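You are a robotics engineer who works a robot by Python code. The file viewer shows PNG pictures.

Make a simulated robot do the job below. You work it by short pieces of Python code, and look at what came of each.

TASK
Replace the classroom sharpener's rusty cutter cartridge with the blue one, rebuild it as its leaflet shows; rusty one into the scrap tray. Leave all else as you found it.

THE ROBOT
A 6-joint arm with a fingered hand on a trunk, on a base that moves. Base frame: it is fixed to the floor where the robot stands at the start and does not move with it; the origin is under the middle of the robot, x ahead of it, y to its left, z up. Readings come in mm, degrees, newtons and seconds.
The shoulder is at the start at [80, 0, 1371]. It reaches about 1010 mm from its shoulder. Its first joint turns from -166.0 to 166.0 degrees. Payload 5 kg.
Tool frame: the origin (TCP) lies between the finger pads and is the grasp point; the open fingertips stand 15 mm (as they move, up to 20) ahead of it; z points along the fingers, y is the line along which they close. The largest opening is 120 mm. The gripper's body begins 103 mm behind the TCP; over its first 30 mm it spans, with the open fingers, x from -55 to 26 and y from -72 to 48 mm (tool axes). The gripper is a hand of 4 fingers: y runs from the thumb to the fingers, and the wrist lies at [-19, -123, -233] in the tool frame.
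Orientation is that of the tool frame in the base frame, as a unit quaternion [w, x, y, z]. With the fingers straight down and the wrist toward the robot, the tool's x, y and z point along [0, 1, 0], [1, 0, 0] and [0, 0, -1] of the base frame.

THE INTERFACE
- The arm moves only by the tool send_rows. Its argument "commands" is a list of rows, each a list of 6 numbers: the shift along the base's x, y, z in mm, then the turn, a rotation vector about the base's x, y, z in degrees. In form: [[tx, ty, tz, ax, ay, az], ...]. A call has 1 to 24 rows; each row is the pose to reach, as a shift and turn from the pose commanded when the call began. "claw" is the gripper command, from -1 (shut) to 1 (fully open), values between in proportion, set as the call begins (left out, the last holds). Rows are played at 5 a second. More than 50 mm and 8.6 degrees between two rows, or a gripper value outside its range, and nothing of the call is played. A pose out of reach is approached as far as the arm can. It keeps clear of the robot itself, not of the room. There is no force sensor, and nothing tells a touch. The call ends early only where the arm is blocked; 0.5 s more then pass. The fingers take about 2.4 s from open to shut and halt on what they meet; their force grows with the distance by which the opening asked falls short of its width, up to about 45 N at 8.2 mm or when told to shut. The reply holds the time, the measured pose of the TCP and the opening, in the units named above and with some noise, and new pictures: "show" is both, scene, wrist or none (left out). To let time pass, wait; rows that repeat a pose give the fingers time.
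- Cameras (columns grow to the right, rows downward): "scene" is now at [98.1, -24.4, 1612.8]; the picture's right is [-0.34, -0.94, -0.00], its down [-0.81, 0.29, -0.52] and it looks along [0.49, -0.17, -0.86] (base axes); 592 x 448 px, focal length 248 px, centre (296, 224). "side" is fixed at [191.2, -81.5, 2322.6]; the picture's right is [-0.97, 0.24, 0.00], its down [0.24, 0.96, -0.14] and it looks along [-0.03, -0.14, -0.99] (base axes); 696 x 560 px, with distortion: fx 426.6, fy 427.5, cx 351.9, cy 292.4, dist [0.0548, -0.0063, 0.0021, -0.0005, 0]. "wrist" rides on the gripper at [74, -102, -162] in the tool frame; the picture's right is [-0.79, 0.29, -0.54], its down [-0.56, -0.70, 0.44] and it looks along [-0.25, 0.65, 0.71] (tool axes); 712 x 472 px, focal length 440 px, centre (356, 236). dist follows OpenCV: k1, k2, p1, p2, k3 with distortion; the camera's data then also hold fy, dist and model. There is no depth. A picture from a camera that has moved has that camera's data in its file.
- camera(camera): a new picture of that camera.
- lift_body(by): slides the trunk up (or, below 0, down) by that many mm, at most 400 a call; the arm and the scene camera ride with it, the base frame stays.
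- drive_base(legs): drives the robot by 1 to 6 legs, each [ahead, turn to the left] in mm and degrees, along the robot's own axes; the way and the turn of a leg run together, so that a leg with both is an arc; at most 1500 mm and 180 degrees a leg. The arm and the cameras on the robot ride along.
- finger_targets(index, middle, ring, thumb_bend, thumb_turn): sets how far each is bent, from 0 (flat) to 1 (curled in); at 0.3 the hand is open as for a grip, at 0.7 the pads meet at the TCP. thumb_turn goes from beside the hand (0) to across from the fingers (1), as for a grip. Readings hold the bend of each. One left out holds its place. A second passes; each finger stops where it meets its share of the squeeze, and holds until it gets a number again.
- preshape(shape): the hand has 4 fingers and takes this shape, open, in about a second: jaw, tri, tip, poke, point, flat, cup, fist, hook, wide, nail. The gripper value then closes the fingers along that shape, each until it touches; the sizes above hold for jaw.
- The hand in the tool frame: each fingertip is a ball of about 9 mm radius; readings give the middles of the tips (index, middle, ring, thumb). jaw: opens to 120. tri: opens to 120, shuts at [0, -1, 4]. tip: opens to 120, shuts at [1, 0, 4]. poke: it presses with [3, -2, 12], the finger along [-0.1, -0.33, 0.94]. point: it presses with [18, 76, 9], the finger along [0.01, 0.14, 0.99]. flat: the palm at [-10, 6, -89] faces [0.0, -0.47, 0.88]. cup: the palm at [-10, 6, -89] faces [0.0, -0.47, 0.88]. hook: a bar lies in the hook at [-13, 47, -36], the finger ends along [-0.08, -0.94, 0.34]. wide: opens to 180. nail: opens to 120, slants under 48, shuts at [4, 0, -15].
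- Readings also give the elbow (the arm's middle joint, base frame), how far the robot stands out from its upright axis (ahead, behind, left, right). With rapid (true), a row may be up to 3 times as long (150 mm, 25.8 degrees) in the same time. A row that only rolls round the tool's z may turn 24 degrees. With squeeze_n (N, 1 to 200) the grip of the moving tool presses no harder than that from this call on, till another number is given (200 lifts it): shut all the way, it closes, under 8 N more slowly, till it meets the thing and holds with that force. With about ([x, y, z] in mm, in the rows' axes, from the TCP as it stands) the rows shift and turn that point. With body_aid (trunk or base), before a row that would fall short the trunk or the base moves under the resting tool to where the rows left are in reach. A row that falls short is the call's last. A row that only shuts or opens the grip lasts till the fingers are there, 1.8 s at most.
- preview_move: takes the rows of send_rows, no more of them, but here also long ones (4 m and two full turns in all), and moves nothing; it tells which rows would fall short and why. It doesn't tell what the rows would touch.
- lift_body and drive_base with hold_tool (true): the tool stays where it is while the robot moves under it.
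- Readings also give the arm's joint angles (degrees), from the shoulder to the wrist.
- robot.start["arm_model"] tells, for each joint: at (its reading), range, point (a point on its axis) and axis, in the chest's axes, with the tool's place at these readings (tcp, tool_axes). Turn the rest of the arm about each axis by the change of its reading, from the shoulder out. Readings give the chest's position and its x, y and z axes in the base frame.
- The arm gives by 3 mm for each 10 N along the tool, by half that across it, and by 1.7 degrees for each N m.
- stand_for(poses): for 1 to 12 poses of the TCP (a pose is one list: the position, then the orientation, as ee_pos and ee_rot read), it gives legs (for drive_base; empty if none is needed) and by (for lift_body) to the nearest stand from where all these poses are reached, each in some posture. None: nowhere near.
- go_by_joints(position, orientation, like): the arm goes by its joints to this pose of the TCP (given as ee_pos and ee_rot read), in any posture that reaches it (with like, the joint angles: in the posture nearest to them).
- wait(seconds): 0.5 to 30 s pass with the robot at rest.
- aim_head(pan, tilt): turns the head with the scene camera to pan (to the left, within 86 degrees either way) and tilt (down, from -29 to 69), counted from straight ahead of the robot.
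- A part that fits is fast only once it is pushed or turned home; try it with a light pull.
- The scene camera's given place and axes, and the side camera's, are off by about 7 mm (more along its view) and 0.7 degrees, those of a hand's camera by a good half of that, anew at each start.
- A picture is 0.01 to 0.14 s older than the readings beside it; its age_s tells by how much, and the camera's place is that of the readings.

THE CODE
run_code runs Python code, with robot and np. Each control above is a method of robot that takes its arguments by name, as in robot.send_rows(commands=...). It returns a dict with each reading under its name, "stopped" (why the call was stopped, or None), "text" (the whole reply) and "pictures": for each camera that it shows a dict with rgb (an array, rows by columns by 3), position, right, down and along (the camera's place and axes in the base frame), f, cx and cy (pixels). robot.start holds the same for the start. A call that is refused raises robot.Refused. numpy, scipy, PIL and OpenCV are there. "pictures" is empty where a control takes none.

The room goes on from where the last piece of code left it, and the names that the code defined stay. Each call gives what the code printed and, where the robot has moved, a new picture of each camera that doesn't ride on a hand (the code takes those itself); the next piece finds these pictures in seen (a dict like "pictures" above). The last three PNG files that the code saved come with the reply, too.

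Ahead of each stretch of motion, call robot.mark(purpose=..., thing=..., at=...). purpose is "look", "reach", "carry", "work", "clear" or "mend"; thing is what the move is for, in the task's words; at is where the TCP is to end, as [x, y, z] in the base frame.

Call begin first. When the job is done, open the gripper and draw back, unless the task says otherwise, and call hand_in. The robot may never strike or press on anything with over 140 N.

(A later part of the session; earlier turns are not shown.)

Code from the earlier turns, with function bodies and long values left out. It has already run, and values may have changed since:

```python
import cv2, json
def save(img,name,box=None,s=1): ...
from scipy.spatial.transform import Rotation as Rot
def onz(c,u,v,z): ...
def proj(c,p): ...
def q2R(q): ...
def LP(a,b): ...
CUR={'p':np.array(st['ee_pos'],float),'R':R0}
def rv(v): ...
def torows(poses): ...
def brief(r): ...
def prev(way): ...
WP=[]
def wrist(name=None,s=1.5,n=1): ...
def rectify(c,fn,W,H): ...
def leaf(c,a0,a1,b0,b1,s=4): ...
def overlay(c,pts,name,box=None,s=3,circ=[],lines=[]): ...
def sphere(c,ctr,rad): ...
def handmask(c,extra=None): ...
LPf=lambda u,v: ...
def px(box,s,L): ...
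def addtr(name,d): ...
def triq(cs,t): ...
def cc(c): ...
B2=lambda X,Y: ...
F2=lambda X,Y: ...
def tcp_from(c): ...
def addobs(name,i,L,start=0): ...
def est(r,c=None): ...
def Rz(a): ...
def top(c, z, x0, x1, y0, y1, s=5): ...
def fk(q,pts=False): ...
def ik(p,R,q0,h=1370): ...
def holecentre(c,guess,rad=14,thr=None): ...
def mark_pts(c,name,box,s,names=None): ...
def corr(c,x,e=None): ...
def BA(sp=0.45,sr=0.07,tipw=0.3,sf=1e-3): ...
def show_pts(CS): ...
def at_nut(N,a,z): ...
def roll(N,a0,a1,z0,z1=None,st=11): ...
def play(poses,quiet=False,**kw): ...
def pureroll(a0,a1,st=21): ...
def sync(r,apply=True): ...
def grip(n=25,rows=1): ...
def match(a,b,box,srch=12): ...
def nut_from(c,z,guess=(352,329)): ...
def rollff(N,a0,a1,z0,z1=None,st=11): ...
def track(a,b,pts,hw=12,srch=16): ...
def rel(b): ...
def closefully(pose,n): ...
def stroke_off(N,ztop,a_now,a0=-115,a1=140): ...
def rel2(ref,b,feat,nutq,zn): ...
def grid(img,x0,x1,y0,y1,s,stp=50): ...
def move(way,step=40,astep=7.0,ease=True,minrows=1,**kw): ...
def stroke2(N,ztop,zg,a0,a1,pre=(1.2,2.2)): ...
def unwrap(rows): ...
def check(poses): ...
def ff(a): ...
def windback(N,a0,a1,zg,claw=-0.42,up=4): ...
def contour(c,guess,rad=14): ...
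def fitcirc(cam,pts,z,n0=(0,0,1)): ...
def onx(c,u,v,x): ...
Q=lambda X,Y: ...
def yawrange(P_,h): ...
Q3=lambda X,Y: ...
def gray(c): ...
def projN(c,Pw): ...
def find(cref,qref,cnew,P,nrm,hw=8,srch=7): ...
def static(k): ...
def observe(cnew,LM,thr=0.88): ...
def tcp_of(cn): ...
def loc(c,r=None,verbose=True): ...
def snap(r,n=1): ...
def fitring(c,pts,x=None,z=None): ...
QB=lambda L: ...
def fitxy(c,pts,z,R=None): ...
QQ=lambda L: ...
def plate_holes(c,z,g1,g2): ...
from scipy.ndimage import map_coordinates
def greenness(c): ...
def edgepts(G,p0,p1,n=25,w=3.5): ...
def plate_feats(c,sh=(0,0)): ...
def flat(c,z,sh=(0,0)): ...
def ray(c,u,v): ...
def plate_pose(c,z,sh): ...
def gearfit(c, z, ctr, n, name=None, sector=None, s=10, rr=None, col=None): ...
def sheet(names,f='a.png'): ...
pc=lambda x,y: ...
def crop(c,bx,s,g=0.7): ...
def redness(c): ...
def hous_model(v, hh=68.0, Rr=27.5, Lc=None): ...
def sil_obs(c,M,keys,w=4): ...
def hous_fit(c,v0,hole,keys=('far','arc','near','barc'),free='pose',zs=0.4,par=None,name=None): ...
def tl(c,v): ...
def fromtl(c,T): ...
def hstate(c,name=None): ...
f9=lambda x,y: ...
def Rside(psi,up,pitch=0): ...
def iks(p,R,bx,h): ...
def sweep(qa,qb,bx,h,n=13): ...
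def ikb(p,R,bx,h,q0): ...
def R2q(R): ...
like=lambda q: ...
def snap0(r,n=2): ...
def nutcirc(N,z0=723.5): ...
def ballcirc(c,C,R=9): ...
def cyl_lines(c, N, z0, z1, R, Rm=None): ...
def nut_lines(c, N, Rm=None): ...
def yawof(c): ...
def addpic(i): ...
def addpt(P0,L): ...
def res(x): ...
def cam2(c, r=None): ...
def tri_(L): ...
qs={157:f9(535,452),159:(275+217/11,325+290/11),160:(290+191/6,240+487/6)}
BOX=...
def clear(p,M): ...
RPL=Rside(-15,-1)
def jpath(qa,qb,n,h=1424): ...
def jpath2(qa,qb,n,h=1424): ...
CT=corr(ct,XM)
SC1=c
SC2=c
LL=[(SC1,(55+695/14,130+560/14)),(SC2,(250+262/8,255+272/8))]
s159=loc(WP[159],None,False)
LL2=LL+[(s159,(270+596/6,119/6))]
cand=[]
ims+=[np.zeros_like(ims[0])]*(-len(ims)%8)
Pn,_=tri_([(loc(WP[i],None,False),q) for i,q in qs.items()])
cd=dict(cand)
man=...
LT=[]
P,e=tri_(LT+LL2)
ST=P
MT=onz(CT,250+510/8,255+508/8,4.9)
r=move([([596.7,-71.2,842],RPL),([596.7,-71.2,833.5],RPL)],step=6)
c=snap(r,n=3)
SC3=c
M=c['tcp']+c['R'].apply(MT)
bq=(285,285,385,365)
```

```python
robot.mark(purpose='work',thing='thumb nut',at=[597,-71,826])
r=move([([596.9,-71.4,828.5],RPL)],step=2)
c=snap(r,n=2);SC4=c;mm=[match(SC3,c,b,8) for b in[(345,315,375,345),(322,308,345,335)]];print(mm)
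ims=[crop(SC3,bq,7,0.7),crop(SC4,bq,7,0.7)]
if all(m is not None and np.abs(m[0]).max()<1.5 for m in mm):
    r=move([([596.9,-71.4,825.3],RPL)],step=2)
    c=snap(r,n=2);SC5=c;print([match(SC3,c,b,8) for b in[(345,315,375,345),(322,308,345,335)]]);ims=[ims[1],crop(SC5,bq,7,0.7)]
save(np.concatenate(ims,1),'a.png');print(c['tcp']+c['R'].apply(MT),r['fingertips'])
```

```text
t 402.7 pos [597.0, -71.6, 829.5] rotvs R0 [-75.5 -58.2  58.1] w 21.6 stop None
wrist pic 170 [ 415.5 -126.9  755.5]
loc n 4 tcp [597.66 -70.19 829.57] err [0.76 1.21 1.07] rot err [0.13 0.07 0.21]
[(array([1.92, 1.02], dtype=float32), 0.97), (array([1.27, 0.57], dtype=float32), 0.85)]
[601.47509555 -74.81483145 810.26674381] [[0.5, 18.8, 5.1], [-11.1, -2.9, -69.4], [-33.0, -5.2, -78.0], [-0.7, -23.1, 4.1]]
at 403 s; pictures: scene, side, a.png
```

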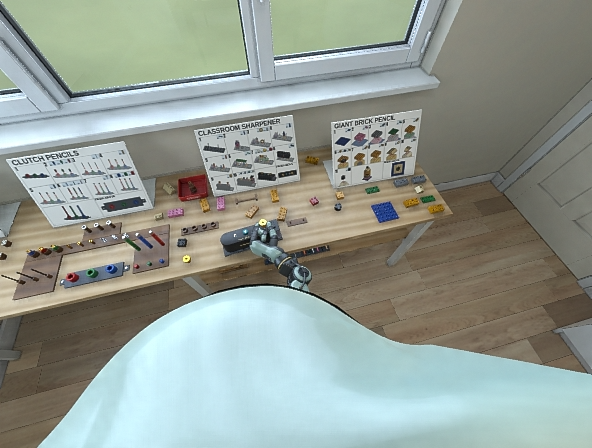

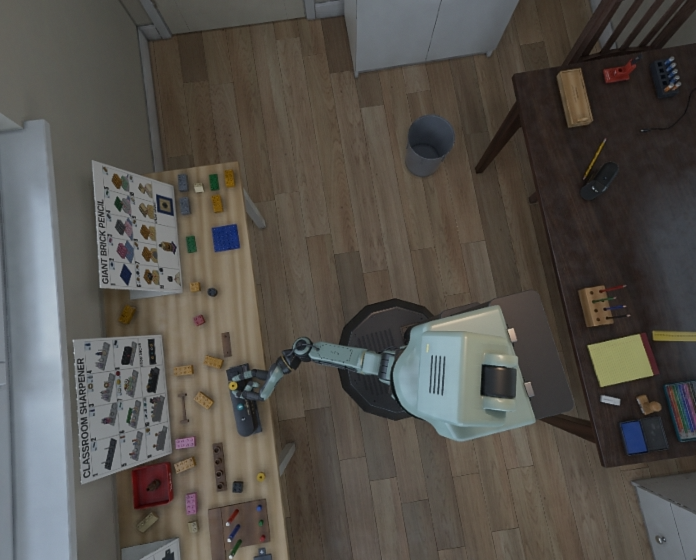

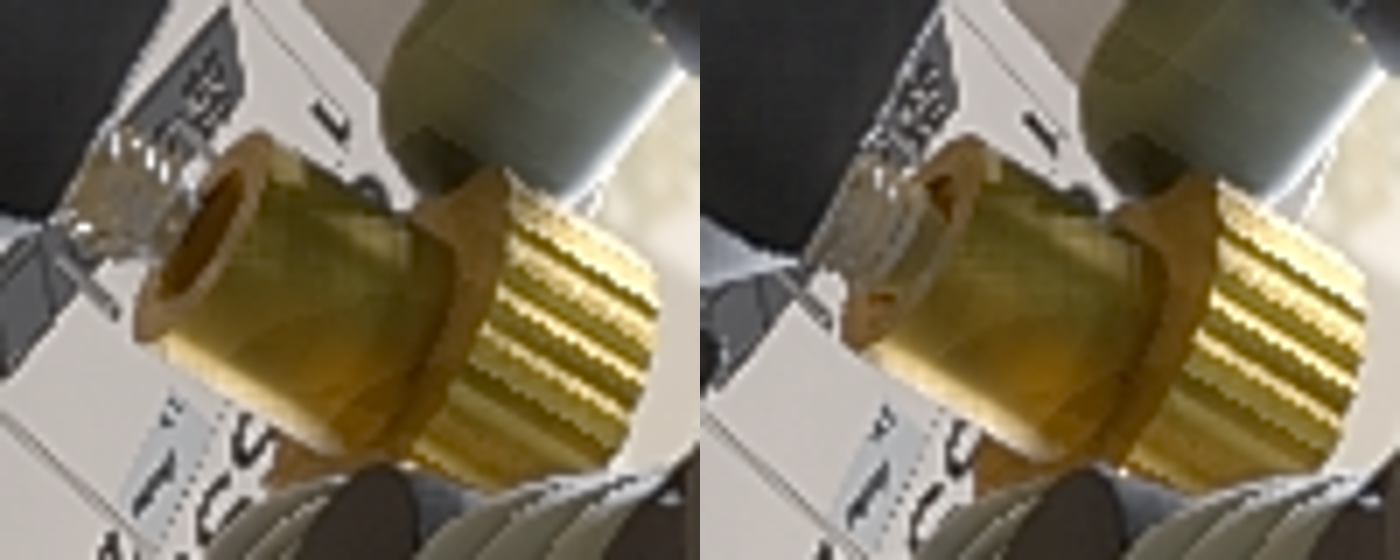

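```python
c=snap(r,n=4);bz=(288,292,338,342)
M=c['tcp']+c['R'].apply(MT)+[0,0,0.45]
save(np.concatenate([crop(SC3,bz,14,0.6),crop(c,bz,14,0.6)],1),'a.png')
overlay(c,[],'b.png',bz,18,lines=cyl_lines(c,ST-[0,0,10],0,10,4)+cyl_lines(c,M,0,14.4,8),circ=[(M,4.8),((ST[0],ST[1],M[2]),4)])
```

```text
wrist pic 171 [ 415.5 -126.9  755.5]
loc n 4 tcp [597.66 -70.19 829.57] err [0.76 1.21 1.07] rot err [0.13 0.07 0.21]
at 403 s; pictures: a.png, b.png
```

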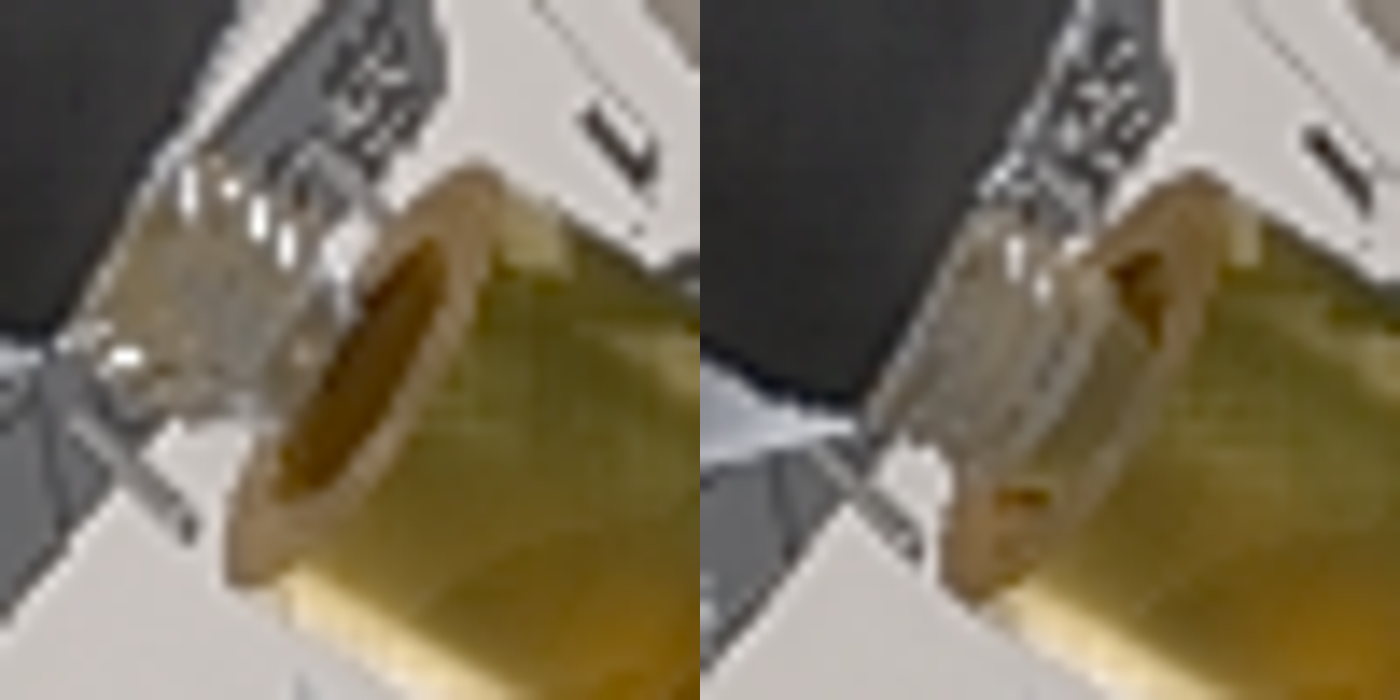

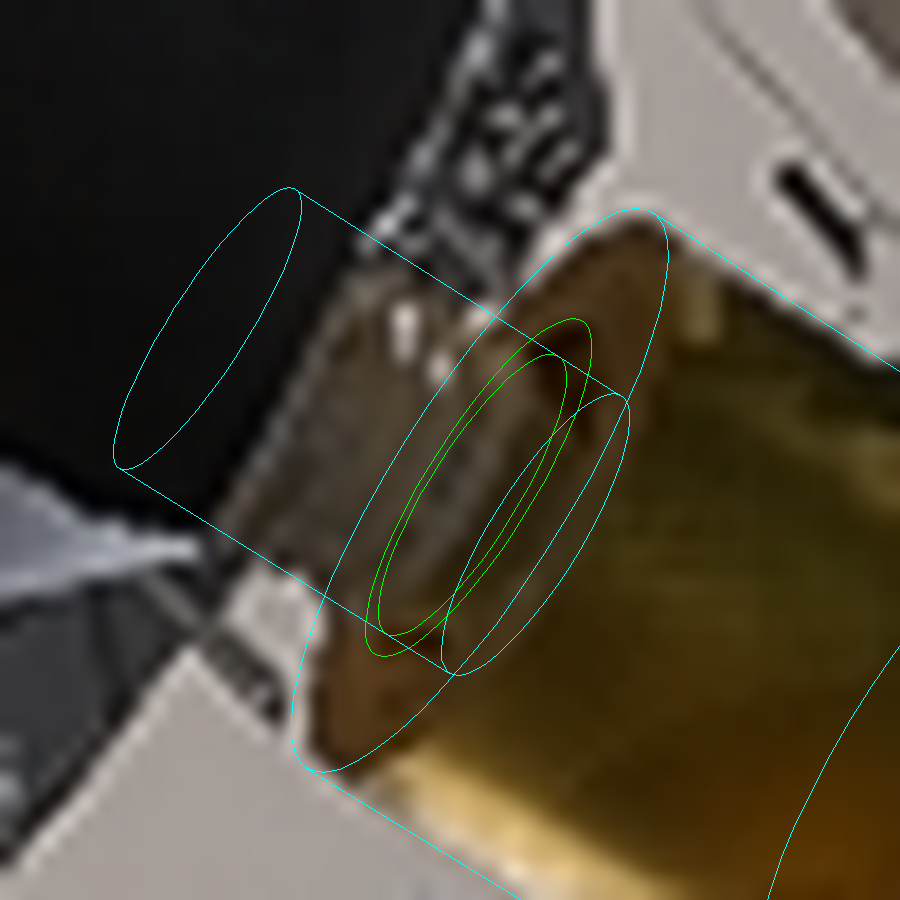

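```python
SC4=c
axd=np.array([0.85,0.527]);axn=np.array([-0.527,0.85])
def prof(cq,p0,d,L,w=2):
    G=cq['rgb'].astype(float);s=np.arange(-L,L+.01,.1);n=np.array([-d[1],d[0]])
    return np.mean([[map_coordinates(G[...,ch],[(p0+n*j+d*s[:,None])[:,1]-.5,(p0+n*j+d*s[:,None])[:,0]-.5],order=3) for ch in range(3)] for j in np.arange(-w,w+.1,.5)],0)
def shift(p0,d=axd,L=4,w=2):
    a=np.gradient(prof(SC3,np.array(p0),d,L,w),axis=1);b=np.gradient(prof(SC4,np.array(p0),d,L+3,w),axis=1)
    sc=[(a*b[:,k:k+a.shape[1]]).sum()/np.sqrt((a*a).sum()*(b[:,k:k+a.shape[1]]**2).sum()) for k in range(61)]
    return round((np.argmax(sc)-30)*0.1,1),round(max(sc),2)
f11=lambda x,y:np.array([285+x/11,285+y/11])
for nm,p0,d,w in(('head near rim a',f11(785,440),axd,2),('head near rim b',f11(740,550),axd,2),('head near rim c',f11(680,660),axd,2),('head top a',f11(1030,540),axd,2),('head top b',f11(985,680),axd,2),
   ('junction',f11(700,500),axd,2),('mouth far rim top',f11(360,235),axd,1),('mouth far rim bottom',f11(212,480),axd,1),('mouth near rim',f11(300,515),axd,1),('head far rim',f11(425,735),axd,1),
   ('shank side top',f11(480,235),axn,2),('shank side bottom',f11(320,600),axn,2),('head side top',f11(980,385),axn,1),('index left',f11(597,130),np.array([1.,0]),2),('index right',f11(985,215),axd,2),('thumb',f11(880,745),np.array([0,1.]),2)):
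    print(nm,shift(p0,d,3.5,w))
for i in(33,34,35,49,50,51,52,53):
    print(i,tcp_from(WP[i])[0].round(1),yawof(WP[i]))
b3=(270,275,410,400)
save(np.concatenate([np.concatenate([crop(WP[i],b3,3,0.7) for i in ii],1) for ii in((33,34,35,36),(50,51,52,53))],0),'a.png')
```

```text
head near rim a (np.float64(2.2), np.float64(0.99))
head near rim b (np.float64(2.5), np.float64(0.93))
head near rim c (np.float64(2.3), np.float64(0.98))
head top a (np.float64(2.2), np.float64(0.8))
head top b (np.float64(1.9), np.float64(0.97))
junction (np.float64(2.0), np.float64(0.97))
mouth far rim top (np.float64(1.7), np.float64(0.69))
mouth far rim bottom (np.float64(1.2), np.float64(0.98))
mouth near rim (np.float64(-3.0), np.float64(0.39))
head far rim (np.float64(2.1), np.float64(0.6))
shank side top (np.float64(-0.1), np.float64(0.95))
shank side bottom (np.float64(-0.2), np.float64(0.96))
head side top (np.float64(0.0), np.float64(0.99))
index left (np.float64(0.0), np.float64(0.95))
index right (np.float64(0.0), np.float64(0.92))
thumb (np.float64(0.9), np.float64(0.94))
33 [602.3 -75.7 831.2] (140, 0)
34 [602.6 -75.5 831.4] (-115, 0)
35 [602.3 -75.3 836.2] (140, 0)
49 [602.9  44.5 832.4] (160, 0)
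50 [603.2  45.8 831.3] (-104, 0)
51 [600.6  44.9 833.4] (35, 0)
52 [601.4  43.2 834.3] (95, 0)
53 [601.4  44.1 836.4] (160, 0)
at 403 s; pictures: a.png
```

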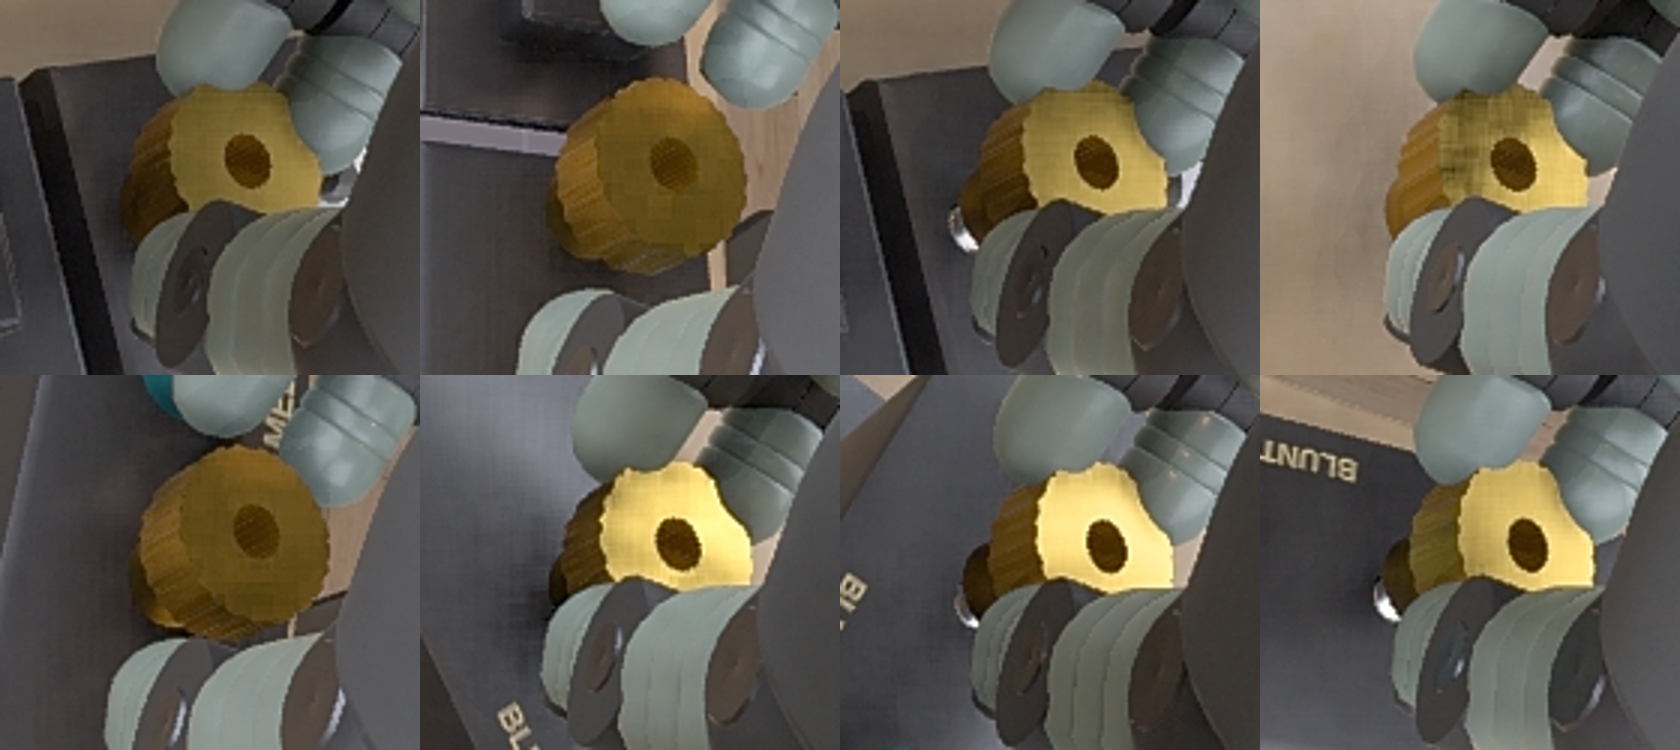

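```python
p=CUR['p'].copy()
r=move([(p+[-1.35,-0.4,0.3],RPL),(p+[-1.35,-0.4,-1.8],RPL)],step=1.2,ease=False)
c=snap(r,n=3);SC4=c
for nm,p0,d,w in(('head near rim a',f11(785,440),axd,2),('head near rim c',f11(680,660),axd,2),('head top b',f11(985,680),axd,2),('junction',f11(700,500),axd,2),('mouth far rim top',f11(360,235),axd,1),('mouth far rim bottom',f11(212,480),axd,1),('shank side top',f11(480,235),axn,2),('thumb',f11(880,745),np.array([0,1.]),2)):
    print(nm,shift(p0,d,3.5,w))
print(c['tcp']+c['R'].apply(MT),r['fingertips'])
save(np.concatenate([crop(SC3,bq,7,0.7),crop(SC4,bq,7,0.7)],1),'a.png');save(crop(c,bz,14,0.6),'b.png')
```

```text
t 403.6 pos [595.8, -71.7, 826.4] rotvs R0 [-75.6 -58.   58.1] w 21.8 stop None
wrist pic 172 [ 412.6 -128.1  753.6]
loc n 4 tcp [595.74 -70.98 826.8 ] err [0.19 0.82 0.1 ] rot err [0.16 0.19 0.14]
head near rim a (np.float64(-0.8), np.float64(0.97))
head near rim c (np.float64(-0.7), np.float64(0.92))
head top b (np.float64(-0.9), np.float64(0.82))
junction (np.float64(-0.6), np.float64(0.99))
mouth far rim top (np.float64(2.5), np.float64(0.64))
mouth far rim bottom (np.float64(-0.9), np.float64(0.65))
shank side top (np.float64(0.0), np.float64(0.97))
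thumb (np.float64(0.1), np.float64(0.9))
[599.50809986 -75.59715977 807.48607131] [[0.5, 18.8, 5.1], [-11.1, -2.9, -69.4], [-33.0, -5.2, -78.0], [0.9, -23.2, 3.0]]
at 404 s; pictures: scene, side, a.png, b.png
```

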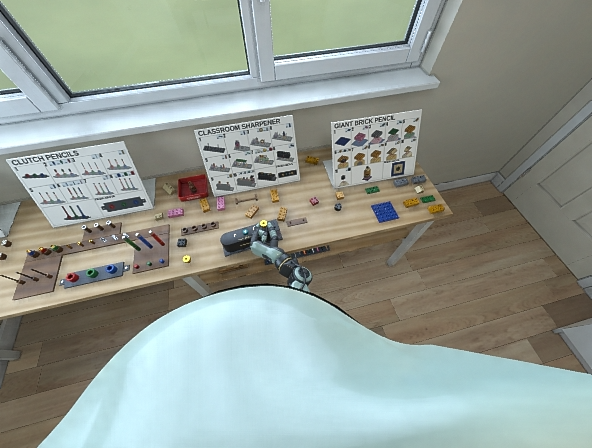

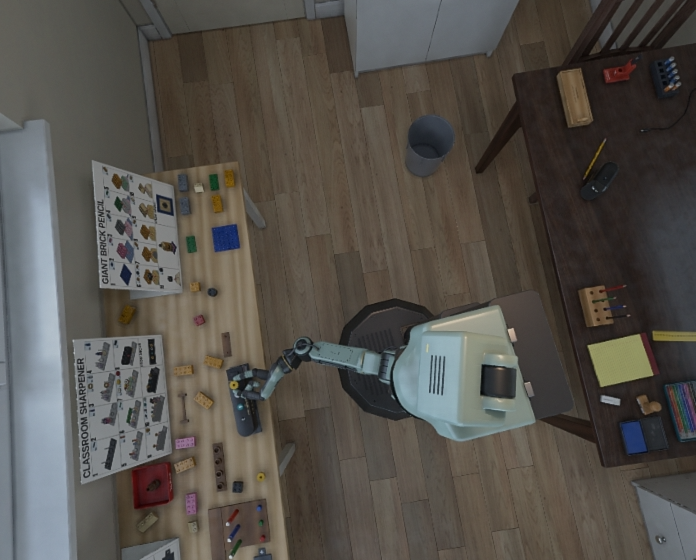

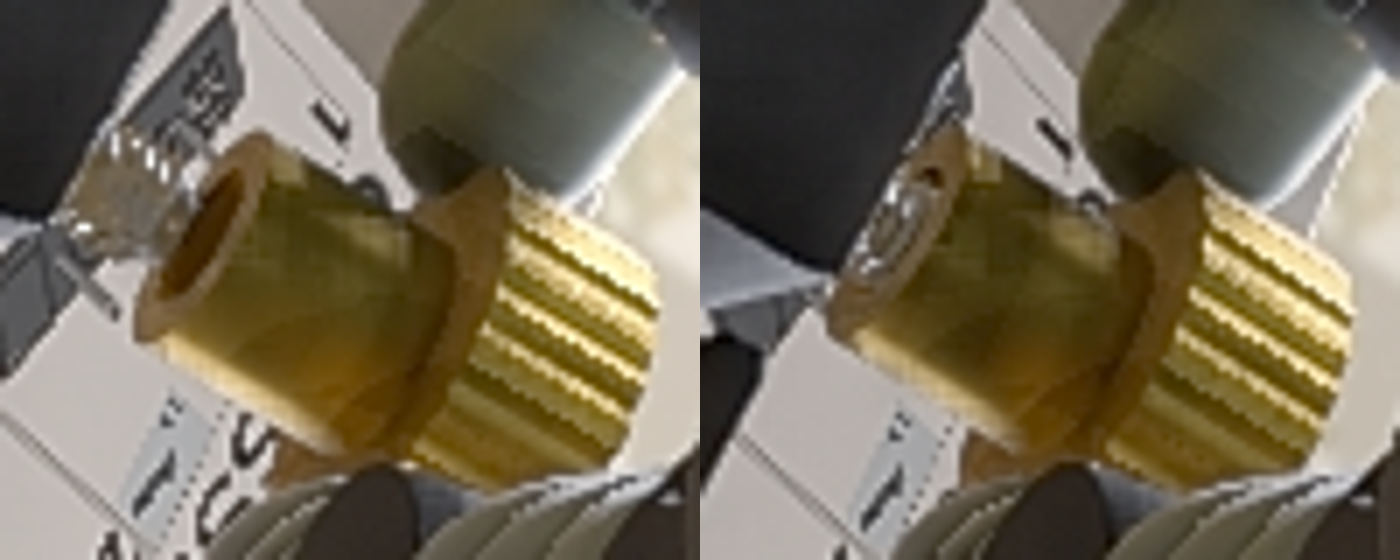

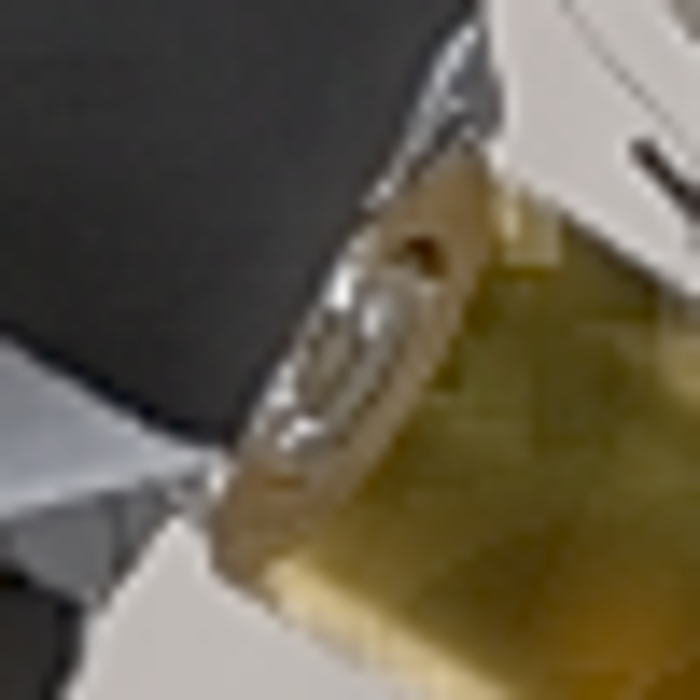

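```python
def nutshift():
    return [shift(p0,d,3.5,w)[0] for p0,d,w in((f11(785,440),axd,2),(f11(680,660),axd,2),(f11(985,680),axd,2),(f11(700,500),axd,2),(f11(480,235),axn,2))]
p=CUR['p'].copy()
r=move([(p+[0,0,-2.8],RPL)],step=1.4,ease=False)
c=snap(r,n=3);SC4=c;print(nutshift(),c['tcp']+c['R'].apply(MT),r['fingertips'])
save(np.concatenate([crop(SC3,bq,7,0.7),crop(SC4,bq,7,0.7)],1),'a.png')
```

```text
t 404.2 pos [595.6, -71.2, 824.5] rotvs R0 [-75.7 -58.1  58.1] w 21.8 stop None
wrist pic 173 [ 413.4 -126.7  749.9]
loc n 3 tcp [595.99 -70.9  824.26] err [0.44 0.9  0.36] rot err [ 0.12  0.06 -0.03]
[np.float64(1.0), np.float64(1.8), np.float64(0.6), np.float64(0.8), np.float64(1.1)] [599.78716979 -75.54429063 804.96448779] [[0.7, 18.1, 5.6], [-11.1, -2.9, -69.4], [-33.0, -5.2, -78.0], [0.5, -22.5, 3.6]]
at 404 s; pictures: scene, side, a.png
```

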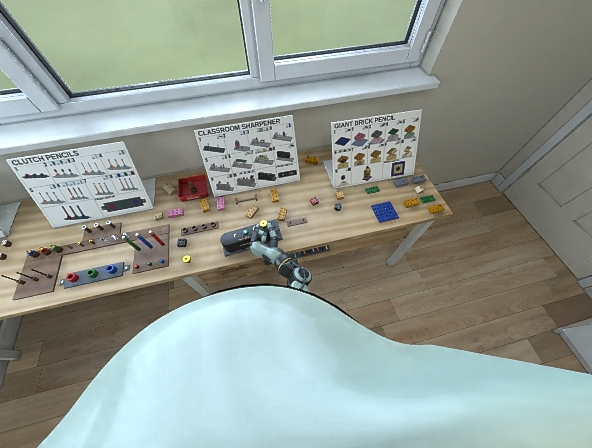

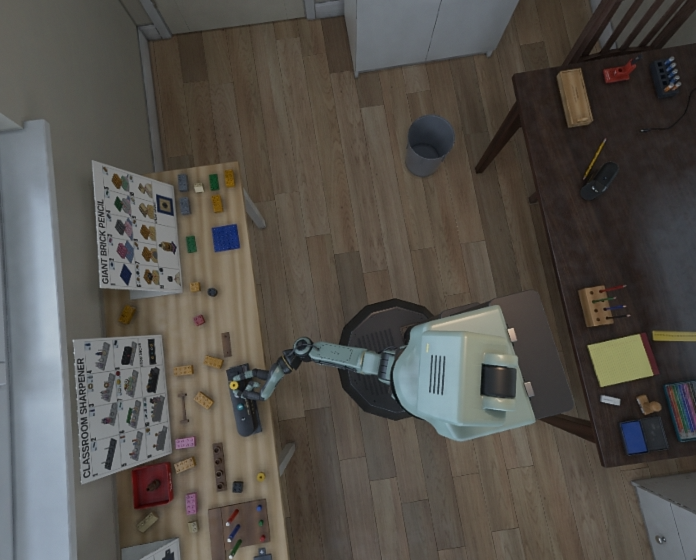

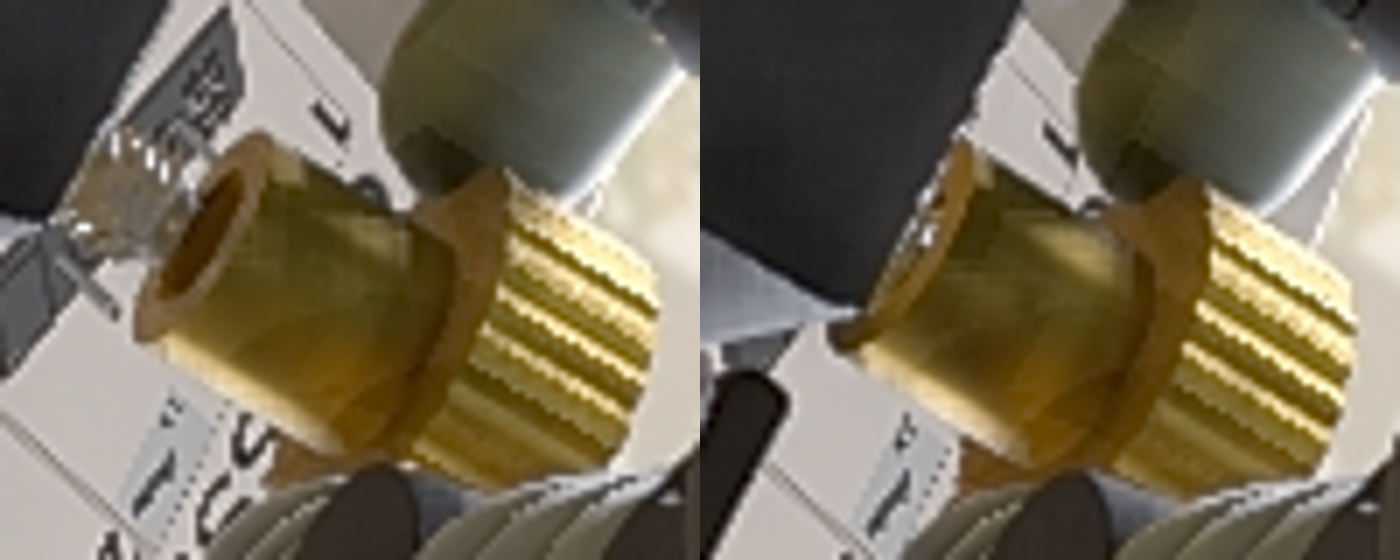

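```python
robot.mark(purpose='clear',thing='thumb nut',at=[560,-62,860])
r=play([(CUR['p']+[0,0,0.5],RPL)],claw=-0.15)
print(r['gripper_width'],r['fingertips'])
if r['gripper_width']<38: r=robot.wait(seconds=0.5);print(r['gripper_width'])
zq=RPL.apply([0,0,1])
r=move([(CUR['p']-22*zq+[0,0,8],RPL),(CUR['p']-32*zq+[0,0,45],RPL)],step=18)
c=snap(r,n=3);SE=c
overlay(c,[],'a.png',(180,200,400,420),4,lines=cyl_lines(c,[ST[0],ST[1],805.4],0,14.4,8)+cyl_lines(c,[ST[0],ST[1],805.4],14.4,26.5,13.8))
h=r['chest position'][2];print(r['joint angles'],r['chest position'])
def yawtab(N,z,h,bx=-16):
    out={}
    for sgn in(-1,1):
        q=np.array([0,5,100,0,-70,0.])
        for a in range(0,sgn*200,sgn*5):
            q,e=ik([N[0]-bx,N[1],z],Rz(a),q,h)
            if e>0.5: break
            out[a]=q.copy()
    return dict(sorted(out.items()))
T=yawtab(ST,831,h)
for a in T:
    if a%20==0 or a in(115,125,135,-155,-165): print(a,T[a].round())
```

```text
t 405.9 pos [595.5, -71.1, 824.1] rotvs R0 [-75.7 -58.1  58.1] w 50.5 stop None
50.5 [[-0.2, 35.1, 5.3], [-11.6, -3.4, -56.6], [-32.6, -7.7, -65.9], [0.2, -36.5, 4.2]]
t 407.3 pos [562.5, -62.0, 870.8] rotvs R0 [-75.5 -57.9  58.3] w 50.5 stop None
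wrist pic 174 [ 380.2 -118.2  797.1]
loc n 20 tcp [562.97 -61.14 870.78] err [-1.67  2.38  1.38] rot err [0.11 0.28 0.2 ]
[26.4, -12.0, 0.0, 86.5, -76.9, 50.2, -19.9] [-16.6, 0.4, 1423.8]
-165 [   2.   49.   27.  -11. -111.  162.]
-160 [   1.   46.   32.  -14. -113.  157.]
-155 [   1.   44.   36.  -16. -114.  152.]
-140 [  -2.   38.   47.  -24. -114.  137.]
-120 [  -4.   31.   60.  -32. -111.  118.]
-100 [  -5.   24.   72.  -37. -104.   99.]
-80 [ -5.  17.  82. -37. -95.  80.]
-60 [ -3.  11.  90. -33. -84.  61.]
-40 [  1.   7.  96. -23. -74.  39.]
-20 [  7.   6.  98.  -8. -67.  14.]
0 [ 13.   7.  97.   8. -67. -14.]
20 [ 18.  10.  92.  23. -73. -39.]
40 [ 20.  15.  85.  32. -81. -60.]
60 [ 21.  22.  76.  37. -91. -79.]
80 [ 20.  29.  64.  37. -99. -97.]
100 [  18.   36.   51.   33. -105. -115.]
115 [  16.   42.   41.   28. -107. -129.]
120 [  16.   44.   37.   26. -107. -134.]
125 [  15.   46.   33.   24. -107. -139.]
135 [  13.   51.   23.   19. -106. -148.]
140 [  12.   54.   15.   17. -103. -153.]
at 407 s; pictures: scene, side, a.png
```

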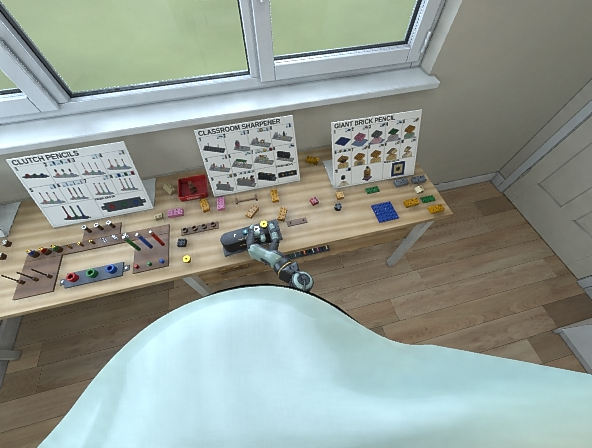

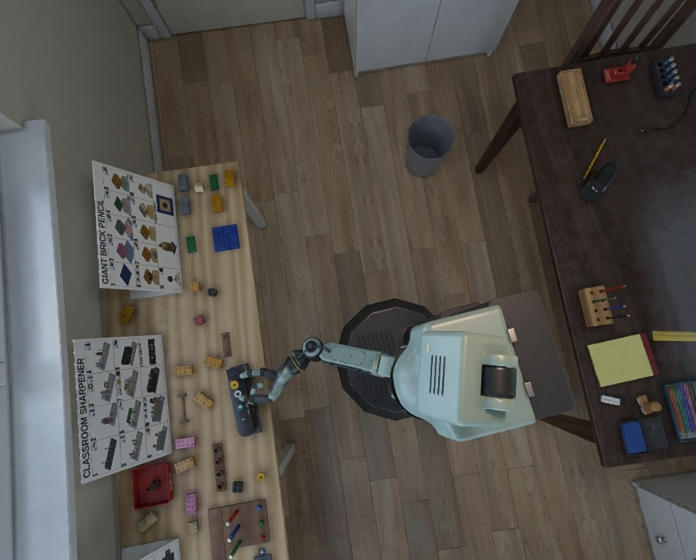

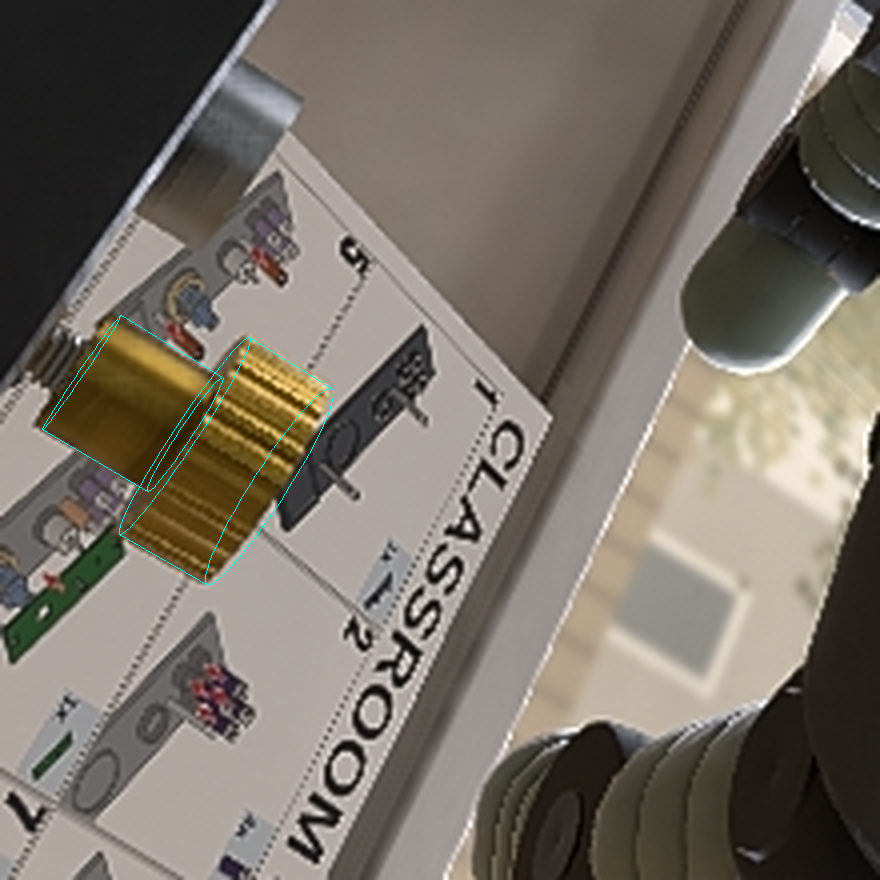

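```python
for bx_n,h_n in((70,1490),(85,1505),(90,1520),(105,1525)):
    for N in(ST,[601.7,44.4]):
        T=yawtab(N,828,h_n,bx_n);ok=[a for a in T if T[a][2]>27 and T[a][4]>-112 and abs(T[a][5])<168]
        print(bx_n,h_n,min(ok),max(ok),len(ok)*5-5,'min q2',min(q[1] for q in T.values()).round(),'min q6',min(T[a][4] for a in ok).round(),end=' | ')
    print()
BOX+=[((860,-330,721),(1000,80,950)),((950,-900,721),(1200,900,1600)),((587,-89,800),(616,-61,832))]
bxn,hn=88,1512
qS=np.delete(r['joint angles'],2);T=yawtab(ST,880,hn,bxn)
for a in(0,60,150):
    qE=T[a];print(a,qE.round())
    print([(lambda pm:((pm[0]+[bxn,0,hn]).round().astype(int).tolist(),clear(pm[0]+[bxn,0,hn],pm[1])[0]))(fk(qS+(qE-qS)*t)) for t in np.linspace(0,1,9)])
```

```text
70 1490 -130 140 270 min q2 -7.0 min q6 -112.0 | 70 1490 -115 150 265 min q2 -7.0 min q6 -112.0 | 
85 1505 -140 145 285 min q2 -9.0 min q6 -112.0 | 85 1505 -120 155 275 min q2 -9.0 min q6 -112.0 | 
90 1520 -170 155 325 min q2 -9.0 min q6 -112.0 | 90 1520 -135 170 305 min q2 -10.0 min q6 -112.0 | 
105 1525 -150 155 305 min q2 -11.0 min q6 -112.0 | 105 1525 -130 170 300 min q2 -11.0 min q6 -112.0 | 
0 [ 17.  -8. 106.  11. -63. -19.]
[([667, -61, 957], 94), ([685, -125, 985], 94), ([688, -181, 995], 97), ([681, -220, 986], 102), ([669, -238, 963], 109), ([655, -230, 932], 121), ([640, -197, 903], 91), ([624, -143, 883], 47), ([601, -75, 880], 30)]
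60 [ 26.   7.  89.  37. -93. -83.]
[([667, -61, 957], 94), ([693, -162, 984], 94), ([691, -248, 980], 103), ([674, -301, 949], 109), ([655, -313, 903], 114), ([641, -284, 860], 111), ([631, -224, 837], 68), ([620, -148, 844], 20), ([601, -75, 880], 30)]
150 [  12.   28.   59.   12. -122. -159.]
[([667, -61, 957], 94), ([710, -168, 966], 87), ([721, -254, 951], 101), ([712, -306, 914], 96), ([694, -317, 870], 76), ([673, -289, 832], 38), ([651, -229, 814], 16), ([627, -152, 828], 6), ([601, -75, 880], 30)]
at 407 s; pictures: none, as the robot has not moved
```

```python
robot.mark(purpose='reach',thing='thumb nut',at=[601.6,-75,831])
r=robot.lift_body(by=96);print(r['stopped'],r['ee_pos'],r['chest position'])
r=robot.drive_base(legs=[[103,0]]);print(r['stopped'],r['ee_pos'],r['chest position'],r['robot x, y, heading'])
CUR['R']=q2R(r['ee_rot']);CUR['p']=np.array(r['ee_pos'],float);sync(r)
bx=r['chest position'][0];h=r['chest position'][2]
qS=np.delete(r['joint angles'],2);print(fk(qS)[0]+[bx,0,h])
T=yawtab(ST,885,h,bx-0.5);qE=T[10];print(qS,qE.round())
def jpath3(qa,qb,n,pend,Rend):
    out=[];w=np.ones(n);w[0]=w[-1]=0.5
    pa,Ma=fk(qa);dp=CUR['p']-pa;dR=np.degrees((CUR['R']*Rot.from_matrix(Ma).inv()).as_rotvec())
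    pb,Mb=fk(qb);dp2=np.array(pend)-pb;dR2=np.degrees((Rend*Rot.from_matrix(Mb).inv()).as_rotvec())
    for t in np.cumsum(w)/w.sum():
        p,M=fk(qa+(qb-qa)*t);out.append((p+dp*(1-t)+dp2*t,rv(dR*(1-t)+dR2*t)*Rot.from_matrix(M)))
    return out
rows=jpath3(qS,qE,22,[ST[0],ST[1],885],Rz(10));pr=[(CUR['p'],CUR['R'])]+rows
print([round(np.degrees((b[1]*a[1].inv()).magnitude()),1) for a,b in zip(pr,pr[1:])],max(np.linalg.norm(b[0]-a[0]) for a,b in zip(pr,pr[1:])))
print([clear(p_,R_.as_matrix())[0] for p_,R_ in rows]);print(robot.preview_move(commands=unwrap(torows(rows)))['text'][:300])
```

```text
None [563.9, -62.8, 966.4] [-15.6, 0.2, 1521.5]
None [664.4, -65.1, 965.7] [86.5, 0.8, 1521.0] [81.9, 2.7, -0.3]
sync [663.05 -64.49 966.49] was [664.4 -65.1 965.7] spread [0.09 0.43 0.24]
[666.38067394 -61.80011129 965.55532827]
[ 26.4 -11.8  86.1 -76.6  50.3 -20.3] [ 20.  -6. 103.  19. -66. -33.]
[np.float64(3.3), np.float64(6.5), np.float64(6.4), np.float64(6.3), np.float64(6.2), np.float64(6.1), np.float64(6.1), np.float64(6.0), np.float64(6.0), np.float64(5.9), np.float64(5.9), np.float64(5.9), np.float64(5.9), np.float64(5.9), np.float64(6.0), np.float64(6.0), np.float64(6.0), np.float64(6.1), np.float64(6.2), np.float64(6.3), np.float64(6.3), np.float64(3.2)] 30.668128113420334
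[102, 102, 103, 105, 107, 108, 110, 112, 113, 115, 116, 119, 123, 128, 117, 97, 78, 63, 46, 31, 32, 35]
every row is in reach
fingertips at the last pose, as now bent (base frame): [[636.0, -69.0, 880.0], [600.0, -87.0, 941.0], [600.0, -109.0, 950.0], [566.0, -82.0, 881.0]]
at 411 s; pictures: scene, side
```

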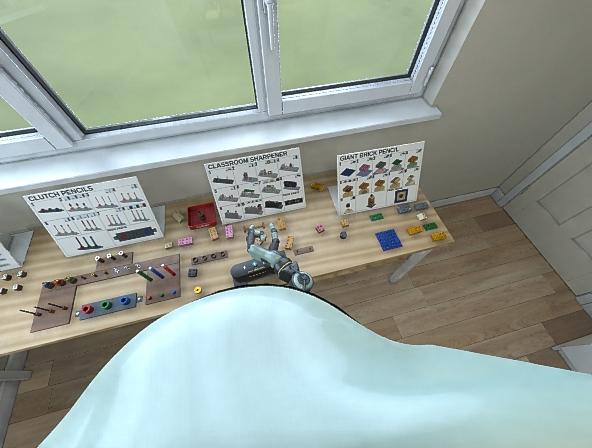

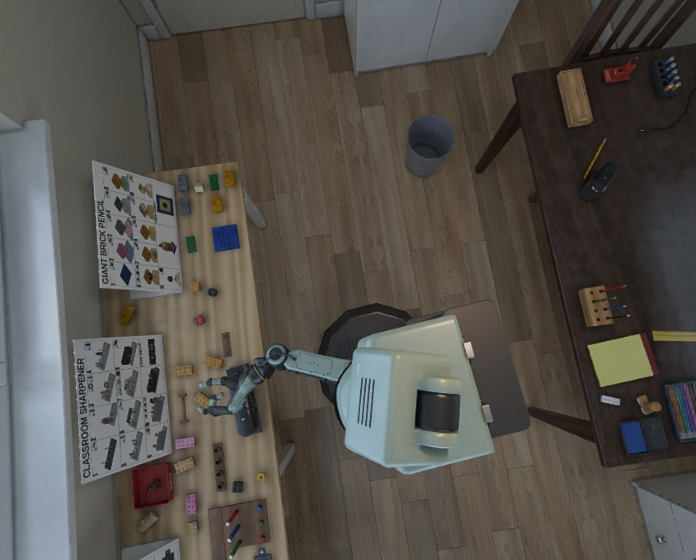

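```python
r=play(rows);print(r['joint angles'])
r=robot.preshape(shape='tri')
c=snap(r,n=3);NC0=c
q,a=holecentre(c,proj(c,[ST[0],ST[1],831.5]),rad=11);print(q,a,onz(c,*q,831.5))
overlay(c,[],'a.png',(170,250,430,460),4,circ=[((ST[0],ST[1],831.5),13.8)])
print(r['chest position'],r['joint angles'])
```

```text
t 415.4 pos [602.2, -76.0, 883.8] rotvs R0 [-0.2  0.  10. ] w 50.5 stop None
[19.6, -5.8, 0.0, 102.9, 19.3, -65.1, -33.2]
wrist pic 175 [ 489.1  -22.  1046.6]
loc n 58 tcp [601.77 -77.05 884.04] err [ 0.13 -2.04 -0.96] rot err [ 0.08 -0.08 -0.06]
[299.95092994 356.9904749 ] 173.0625 [601.26904595 -75.03801454 831.5       ]
[83.3, -0.2, 1521.5] [19.7, -5.7, 0.0, 102.8, 19.4, -65.1, -33.2]
at 416 s; pictures: scene, side, a.png
```

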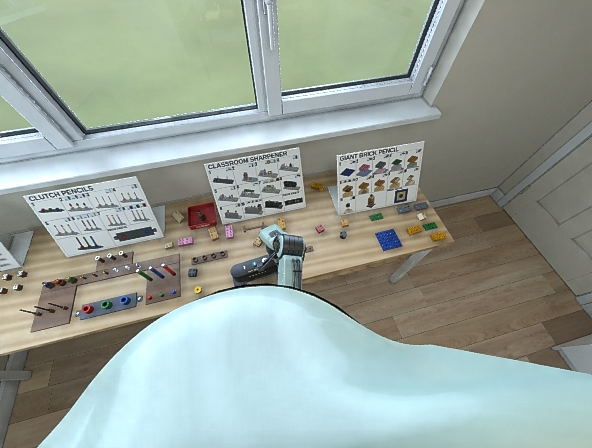

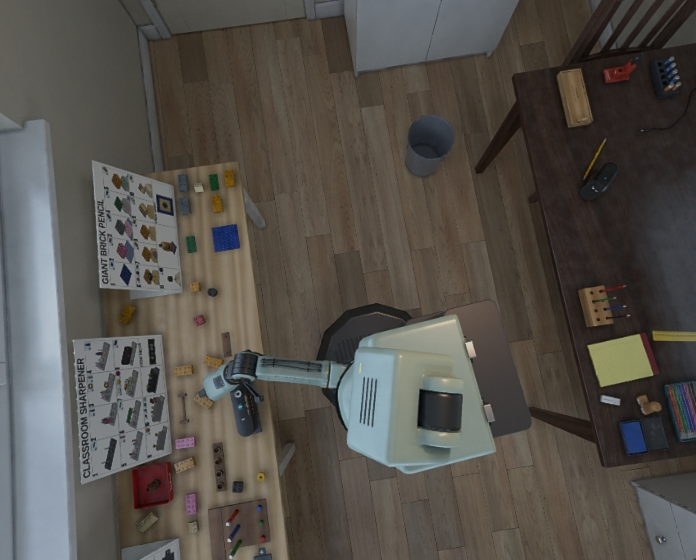

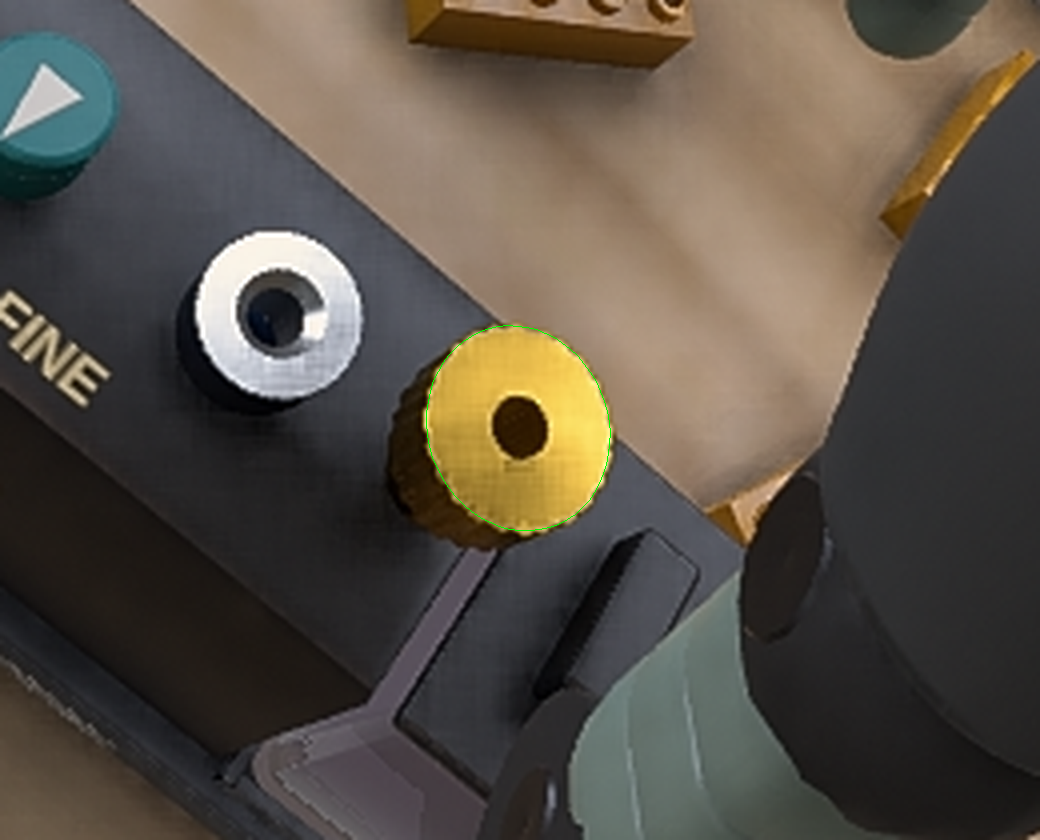

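```python
N=np.array([601.4,-75.0,831.5])
A0,A1=148,-158
def rollrows(N,a0,a1,z0,z1,n=24):
    w=np.ones(n);w[0]=0.6;w[-1]=0.4;t=np.cumsum(w)/w.sum()
    return [at_nut(N,a0+(a1-a0)*k,z0+(z1-z0)*k) for k in t]
n=12;t=np.linspace(0,1,n+1)[1:]
rows=[(np.array([N[0],N[1]+0.5*(1-k),np.interp(k,[0,0.5,0.75,1],[885,852,840,830.5])]),Rz(10+(A0-10)*np.interp(k,[0,0.08,0.92,1],[0,0.05,0.96,1]))) for k in t]
test=rows[2::3]+rollrows(N,A0,A1,830,826,20)
print(robot.preview_move(commands=unwrap(torows(test)))['text'][:400])
check(rows)
r=play(rows,claw=-0.33);print(r['joint angles'],r['fingertips'])
def nutlook(r,z,guess=None,n=2):
    c=snap(r,n=n);q,a=holecentre(c,proj(c,[N[0],N[1],z]) if guess is None else guess);P=onz(c,*q,z)
    print('hole px',q.round(1),round(a),'N',P.round(2),'in tool',c['R'].inv().apply(P-c['tcp']).round(2));c['N']=P;c['q']=q;return c
c=nutlook(r,831.5);ND0=c
save(c['rgb'],'a.png',None,1.5)
```

```text
every row is in reach
fingertips at the last pose, as now bent (base frame): [[545.0, -109.0, 821.0], [538.0, -89.0, 822.0], [597.0, -42.0, 891.0], [666.0, -49.0, 824.0]]
Traceback (most recent call last):
  File "code178", line 11, in <module>
    r=play(rows,claw=-0.33);print(r['joint angles'],r['fingertips'])
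  File "code28", line 6, in play
    r=robot.send_rows(commands=torows(ch),**kw)
Refused: row 2 steps farther than a row can; nothing moved
at 416 s; pictures: scene, side
```

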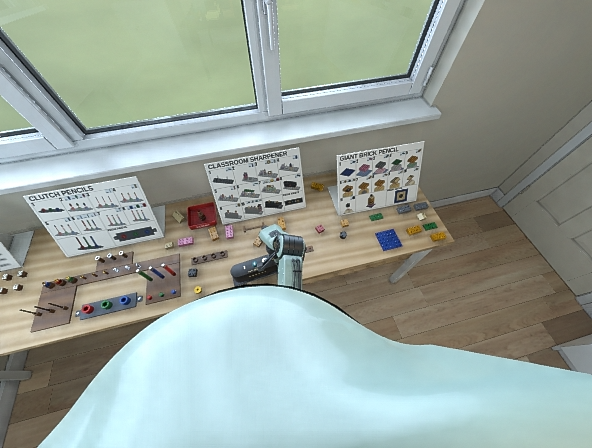

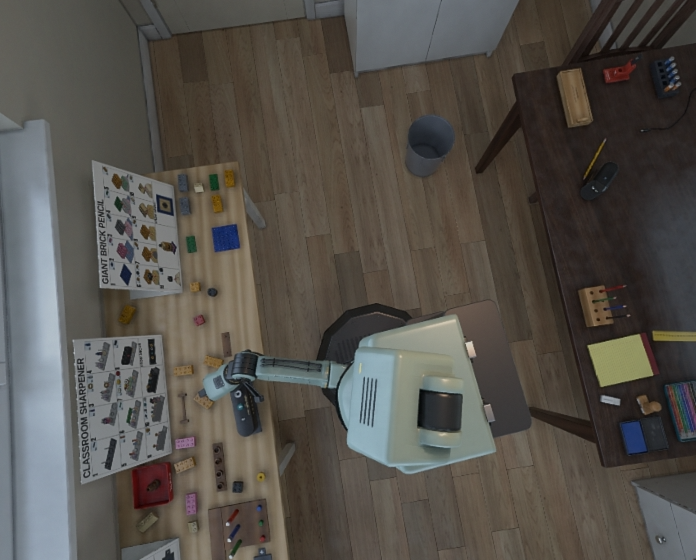

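```python
n=18;w=np.ones(n);w[0]=0.6;w[-1]=0.45;t=np.cumsum(w)/w.sum()
rows=[(np.array([N[0],N[1]+0.5*(1-k),np.interp(k,[0,0.5,0.75,1],[885,852,840,830.5])]),Rz(10+(A0-10)*k)) for k in t]
check(rows)
r=play(rows,claw=-0.33);print(r['joint angles'],r['fingertips'])
def nutlook(r,z,guess=None,n=2):
    c=snap(r,n=n);q,a=holecentre(c,proj(c,[N[0],N[1],z]) if guess is None else guess);P=onz(c,*q,z)
    print('hole px',q.round(1),round(a),'N',P.round(2),'in tool',c['R'].inv().apply(P-c['tcp']).round(2));c['N']=P;c['q']=q;return c
c=nutlook(r,831.5);ND0=c
save(c['rgb'],'a.png',None,1.5)
```

```text
t 420.4 pos [601.3, -76.2, 830.1] rotvs R0 [-1.000e-01 -1.000e-01  1.486e+02] w 41.1 stop None
[12.2, 32.8, 0.0, 40.0, 12.0, -108.0, -160.9] [[11.1, 28.5, 5.0], [-11.3, 29.4, 3.3], [-32.6, -7.6, -65.0], [0.4, -30.7, 3.4]]
wrist pic 176 [ 651.1 -191.5  991.6]
loc n 0 tcp [602.12 -75.38 830.02] err [ 0.72 -0.38 -0.48] rot err [ 0.06 -0.05  0.52]
hole px [353.5 327.5] 226 N [601.17 -77.41 831.5 ] in tool [ 2.22 -0.25 -1.48]
at 420 s; pictures: scene, side, a.png
```

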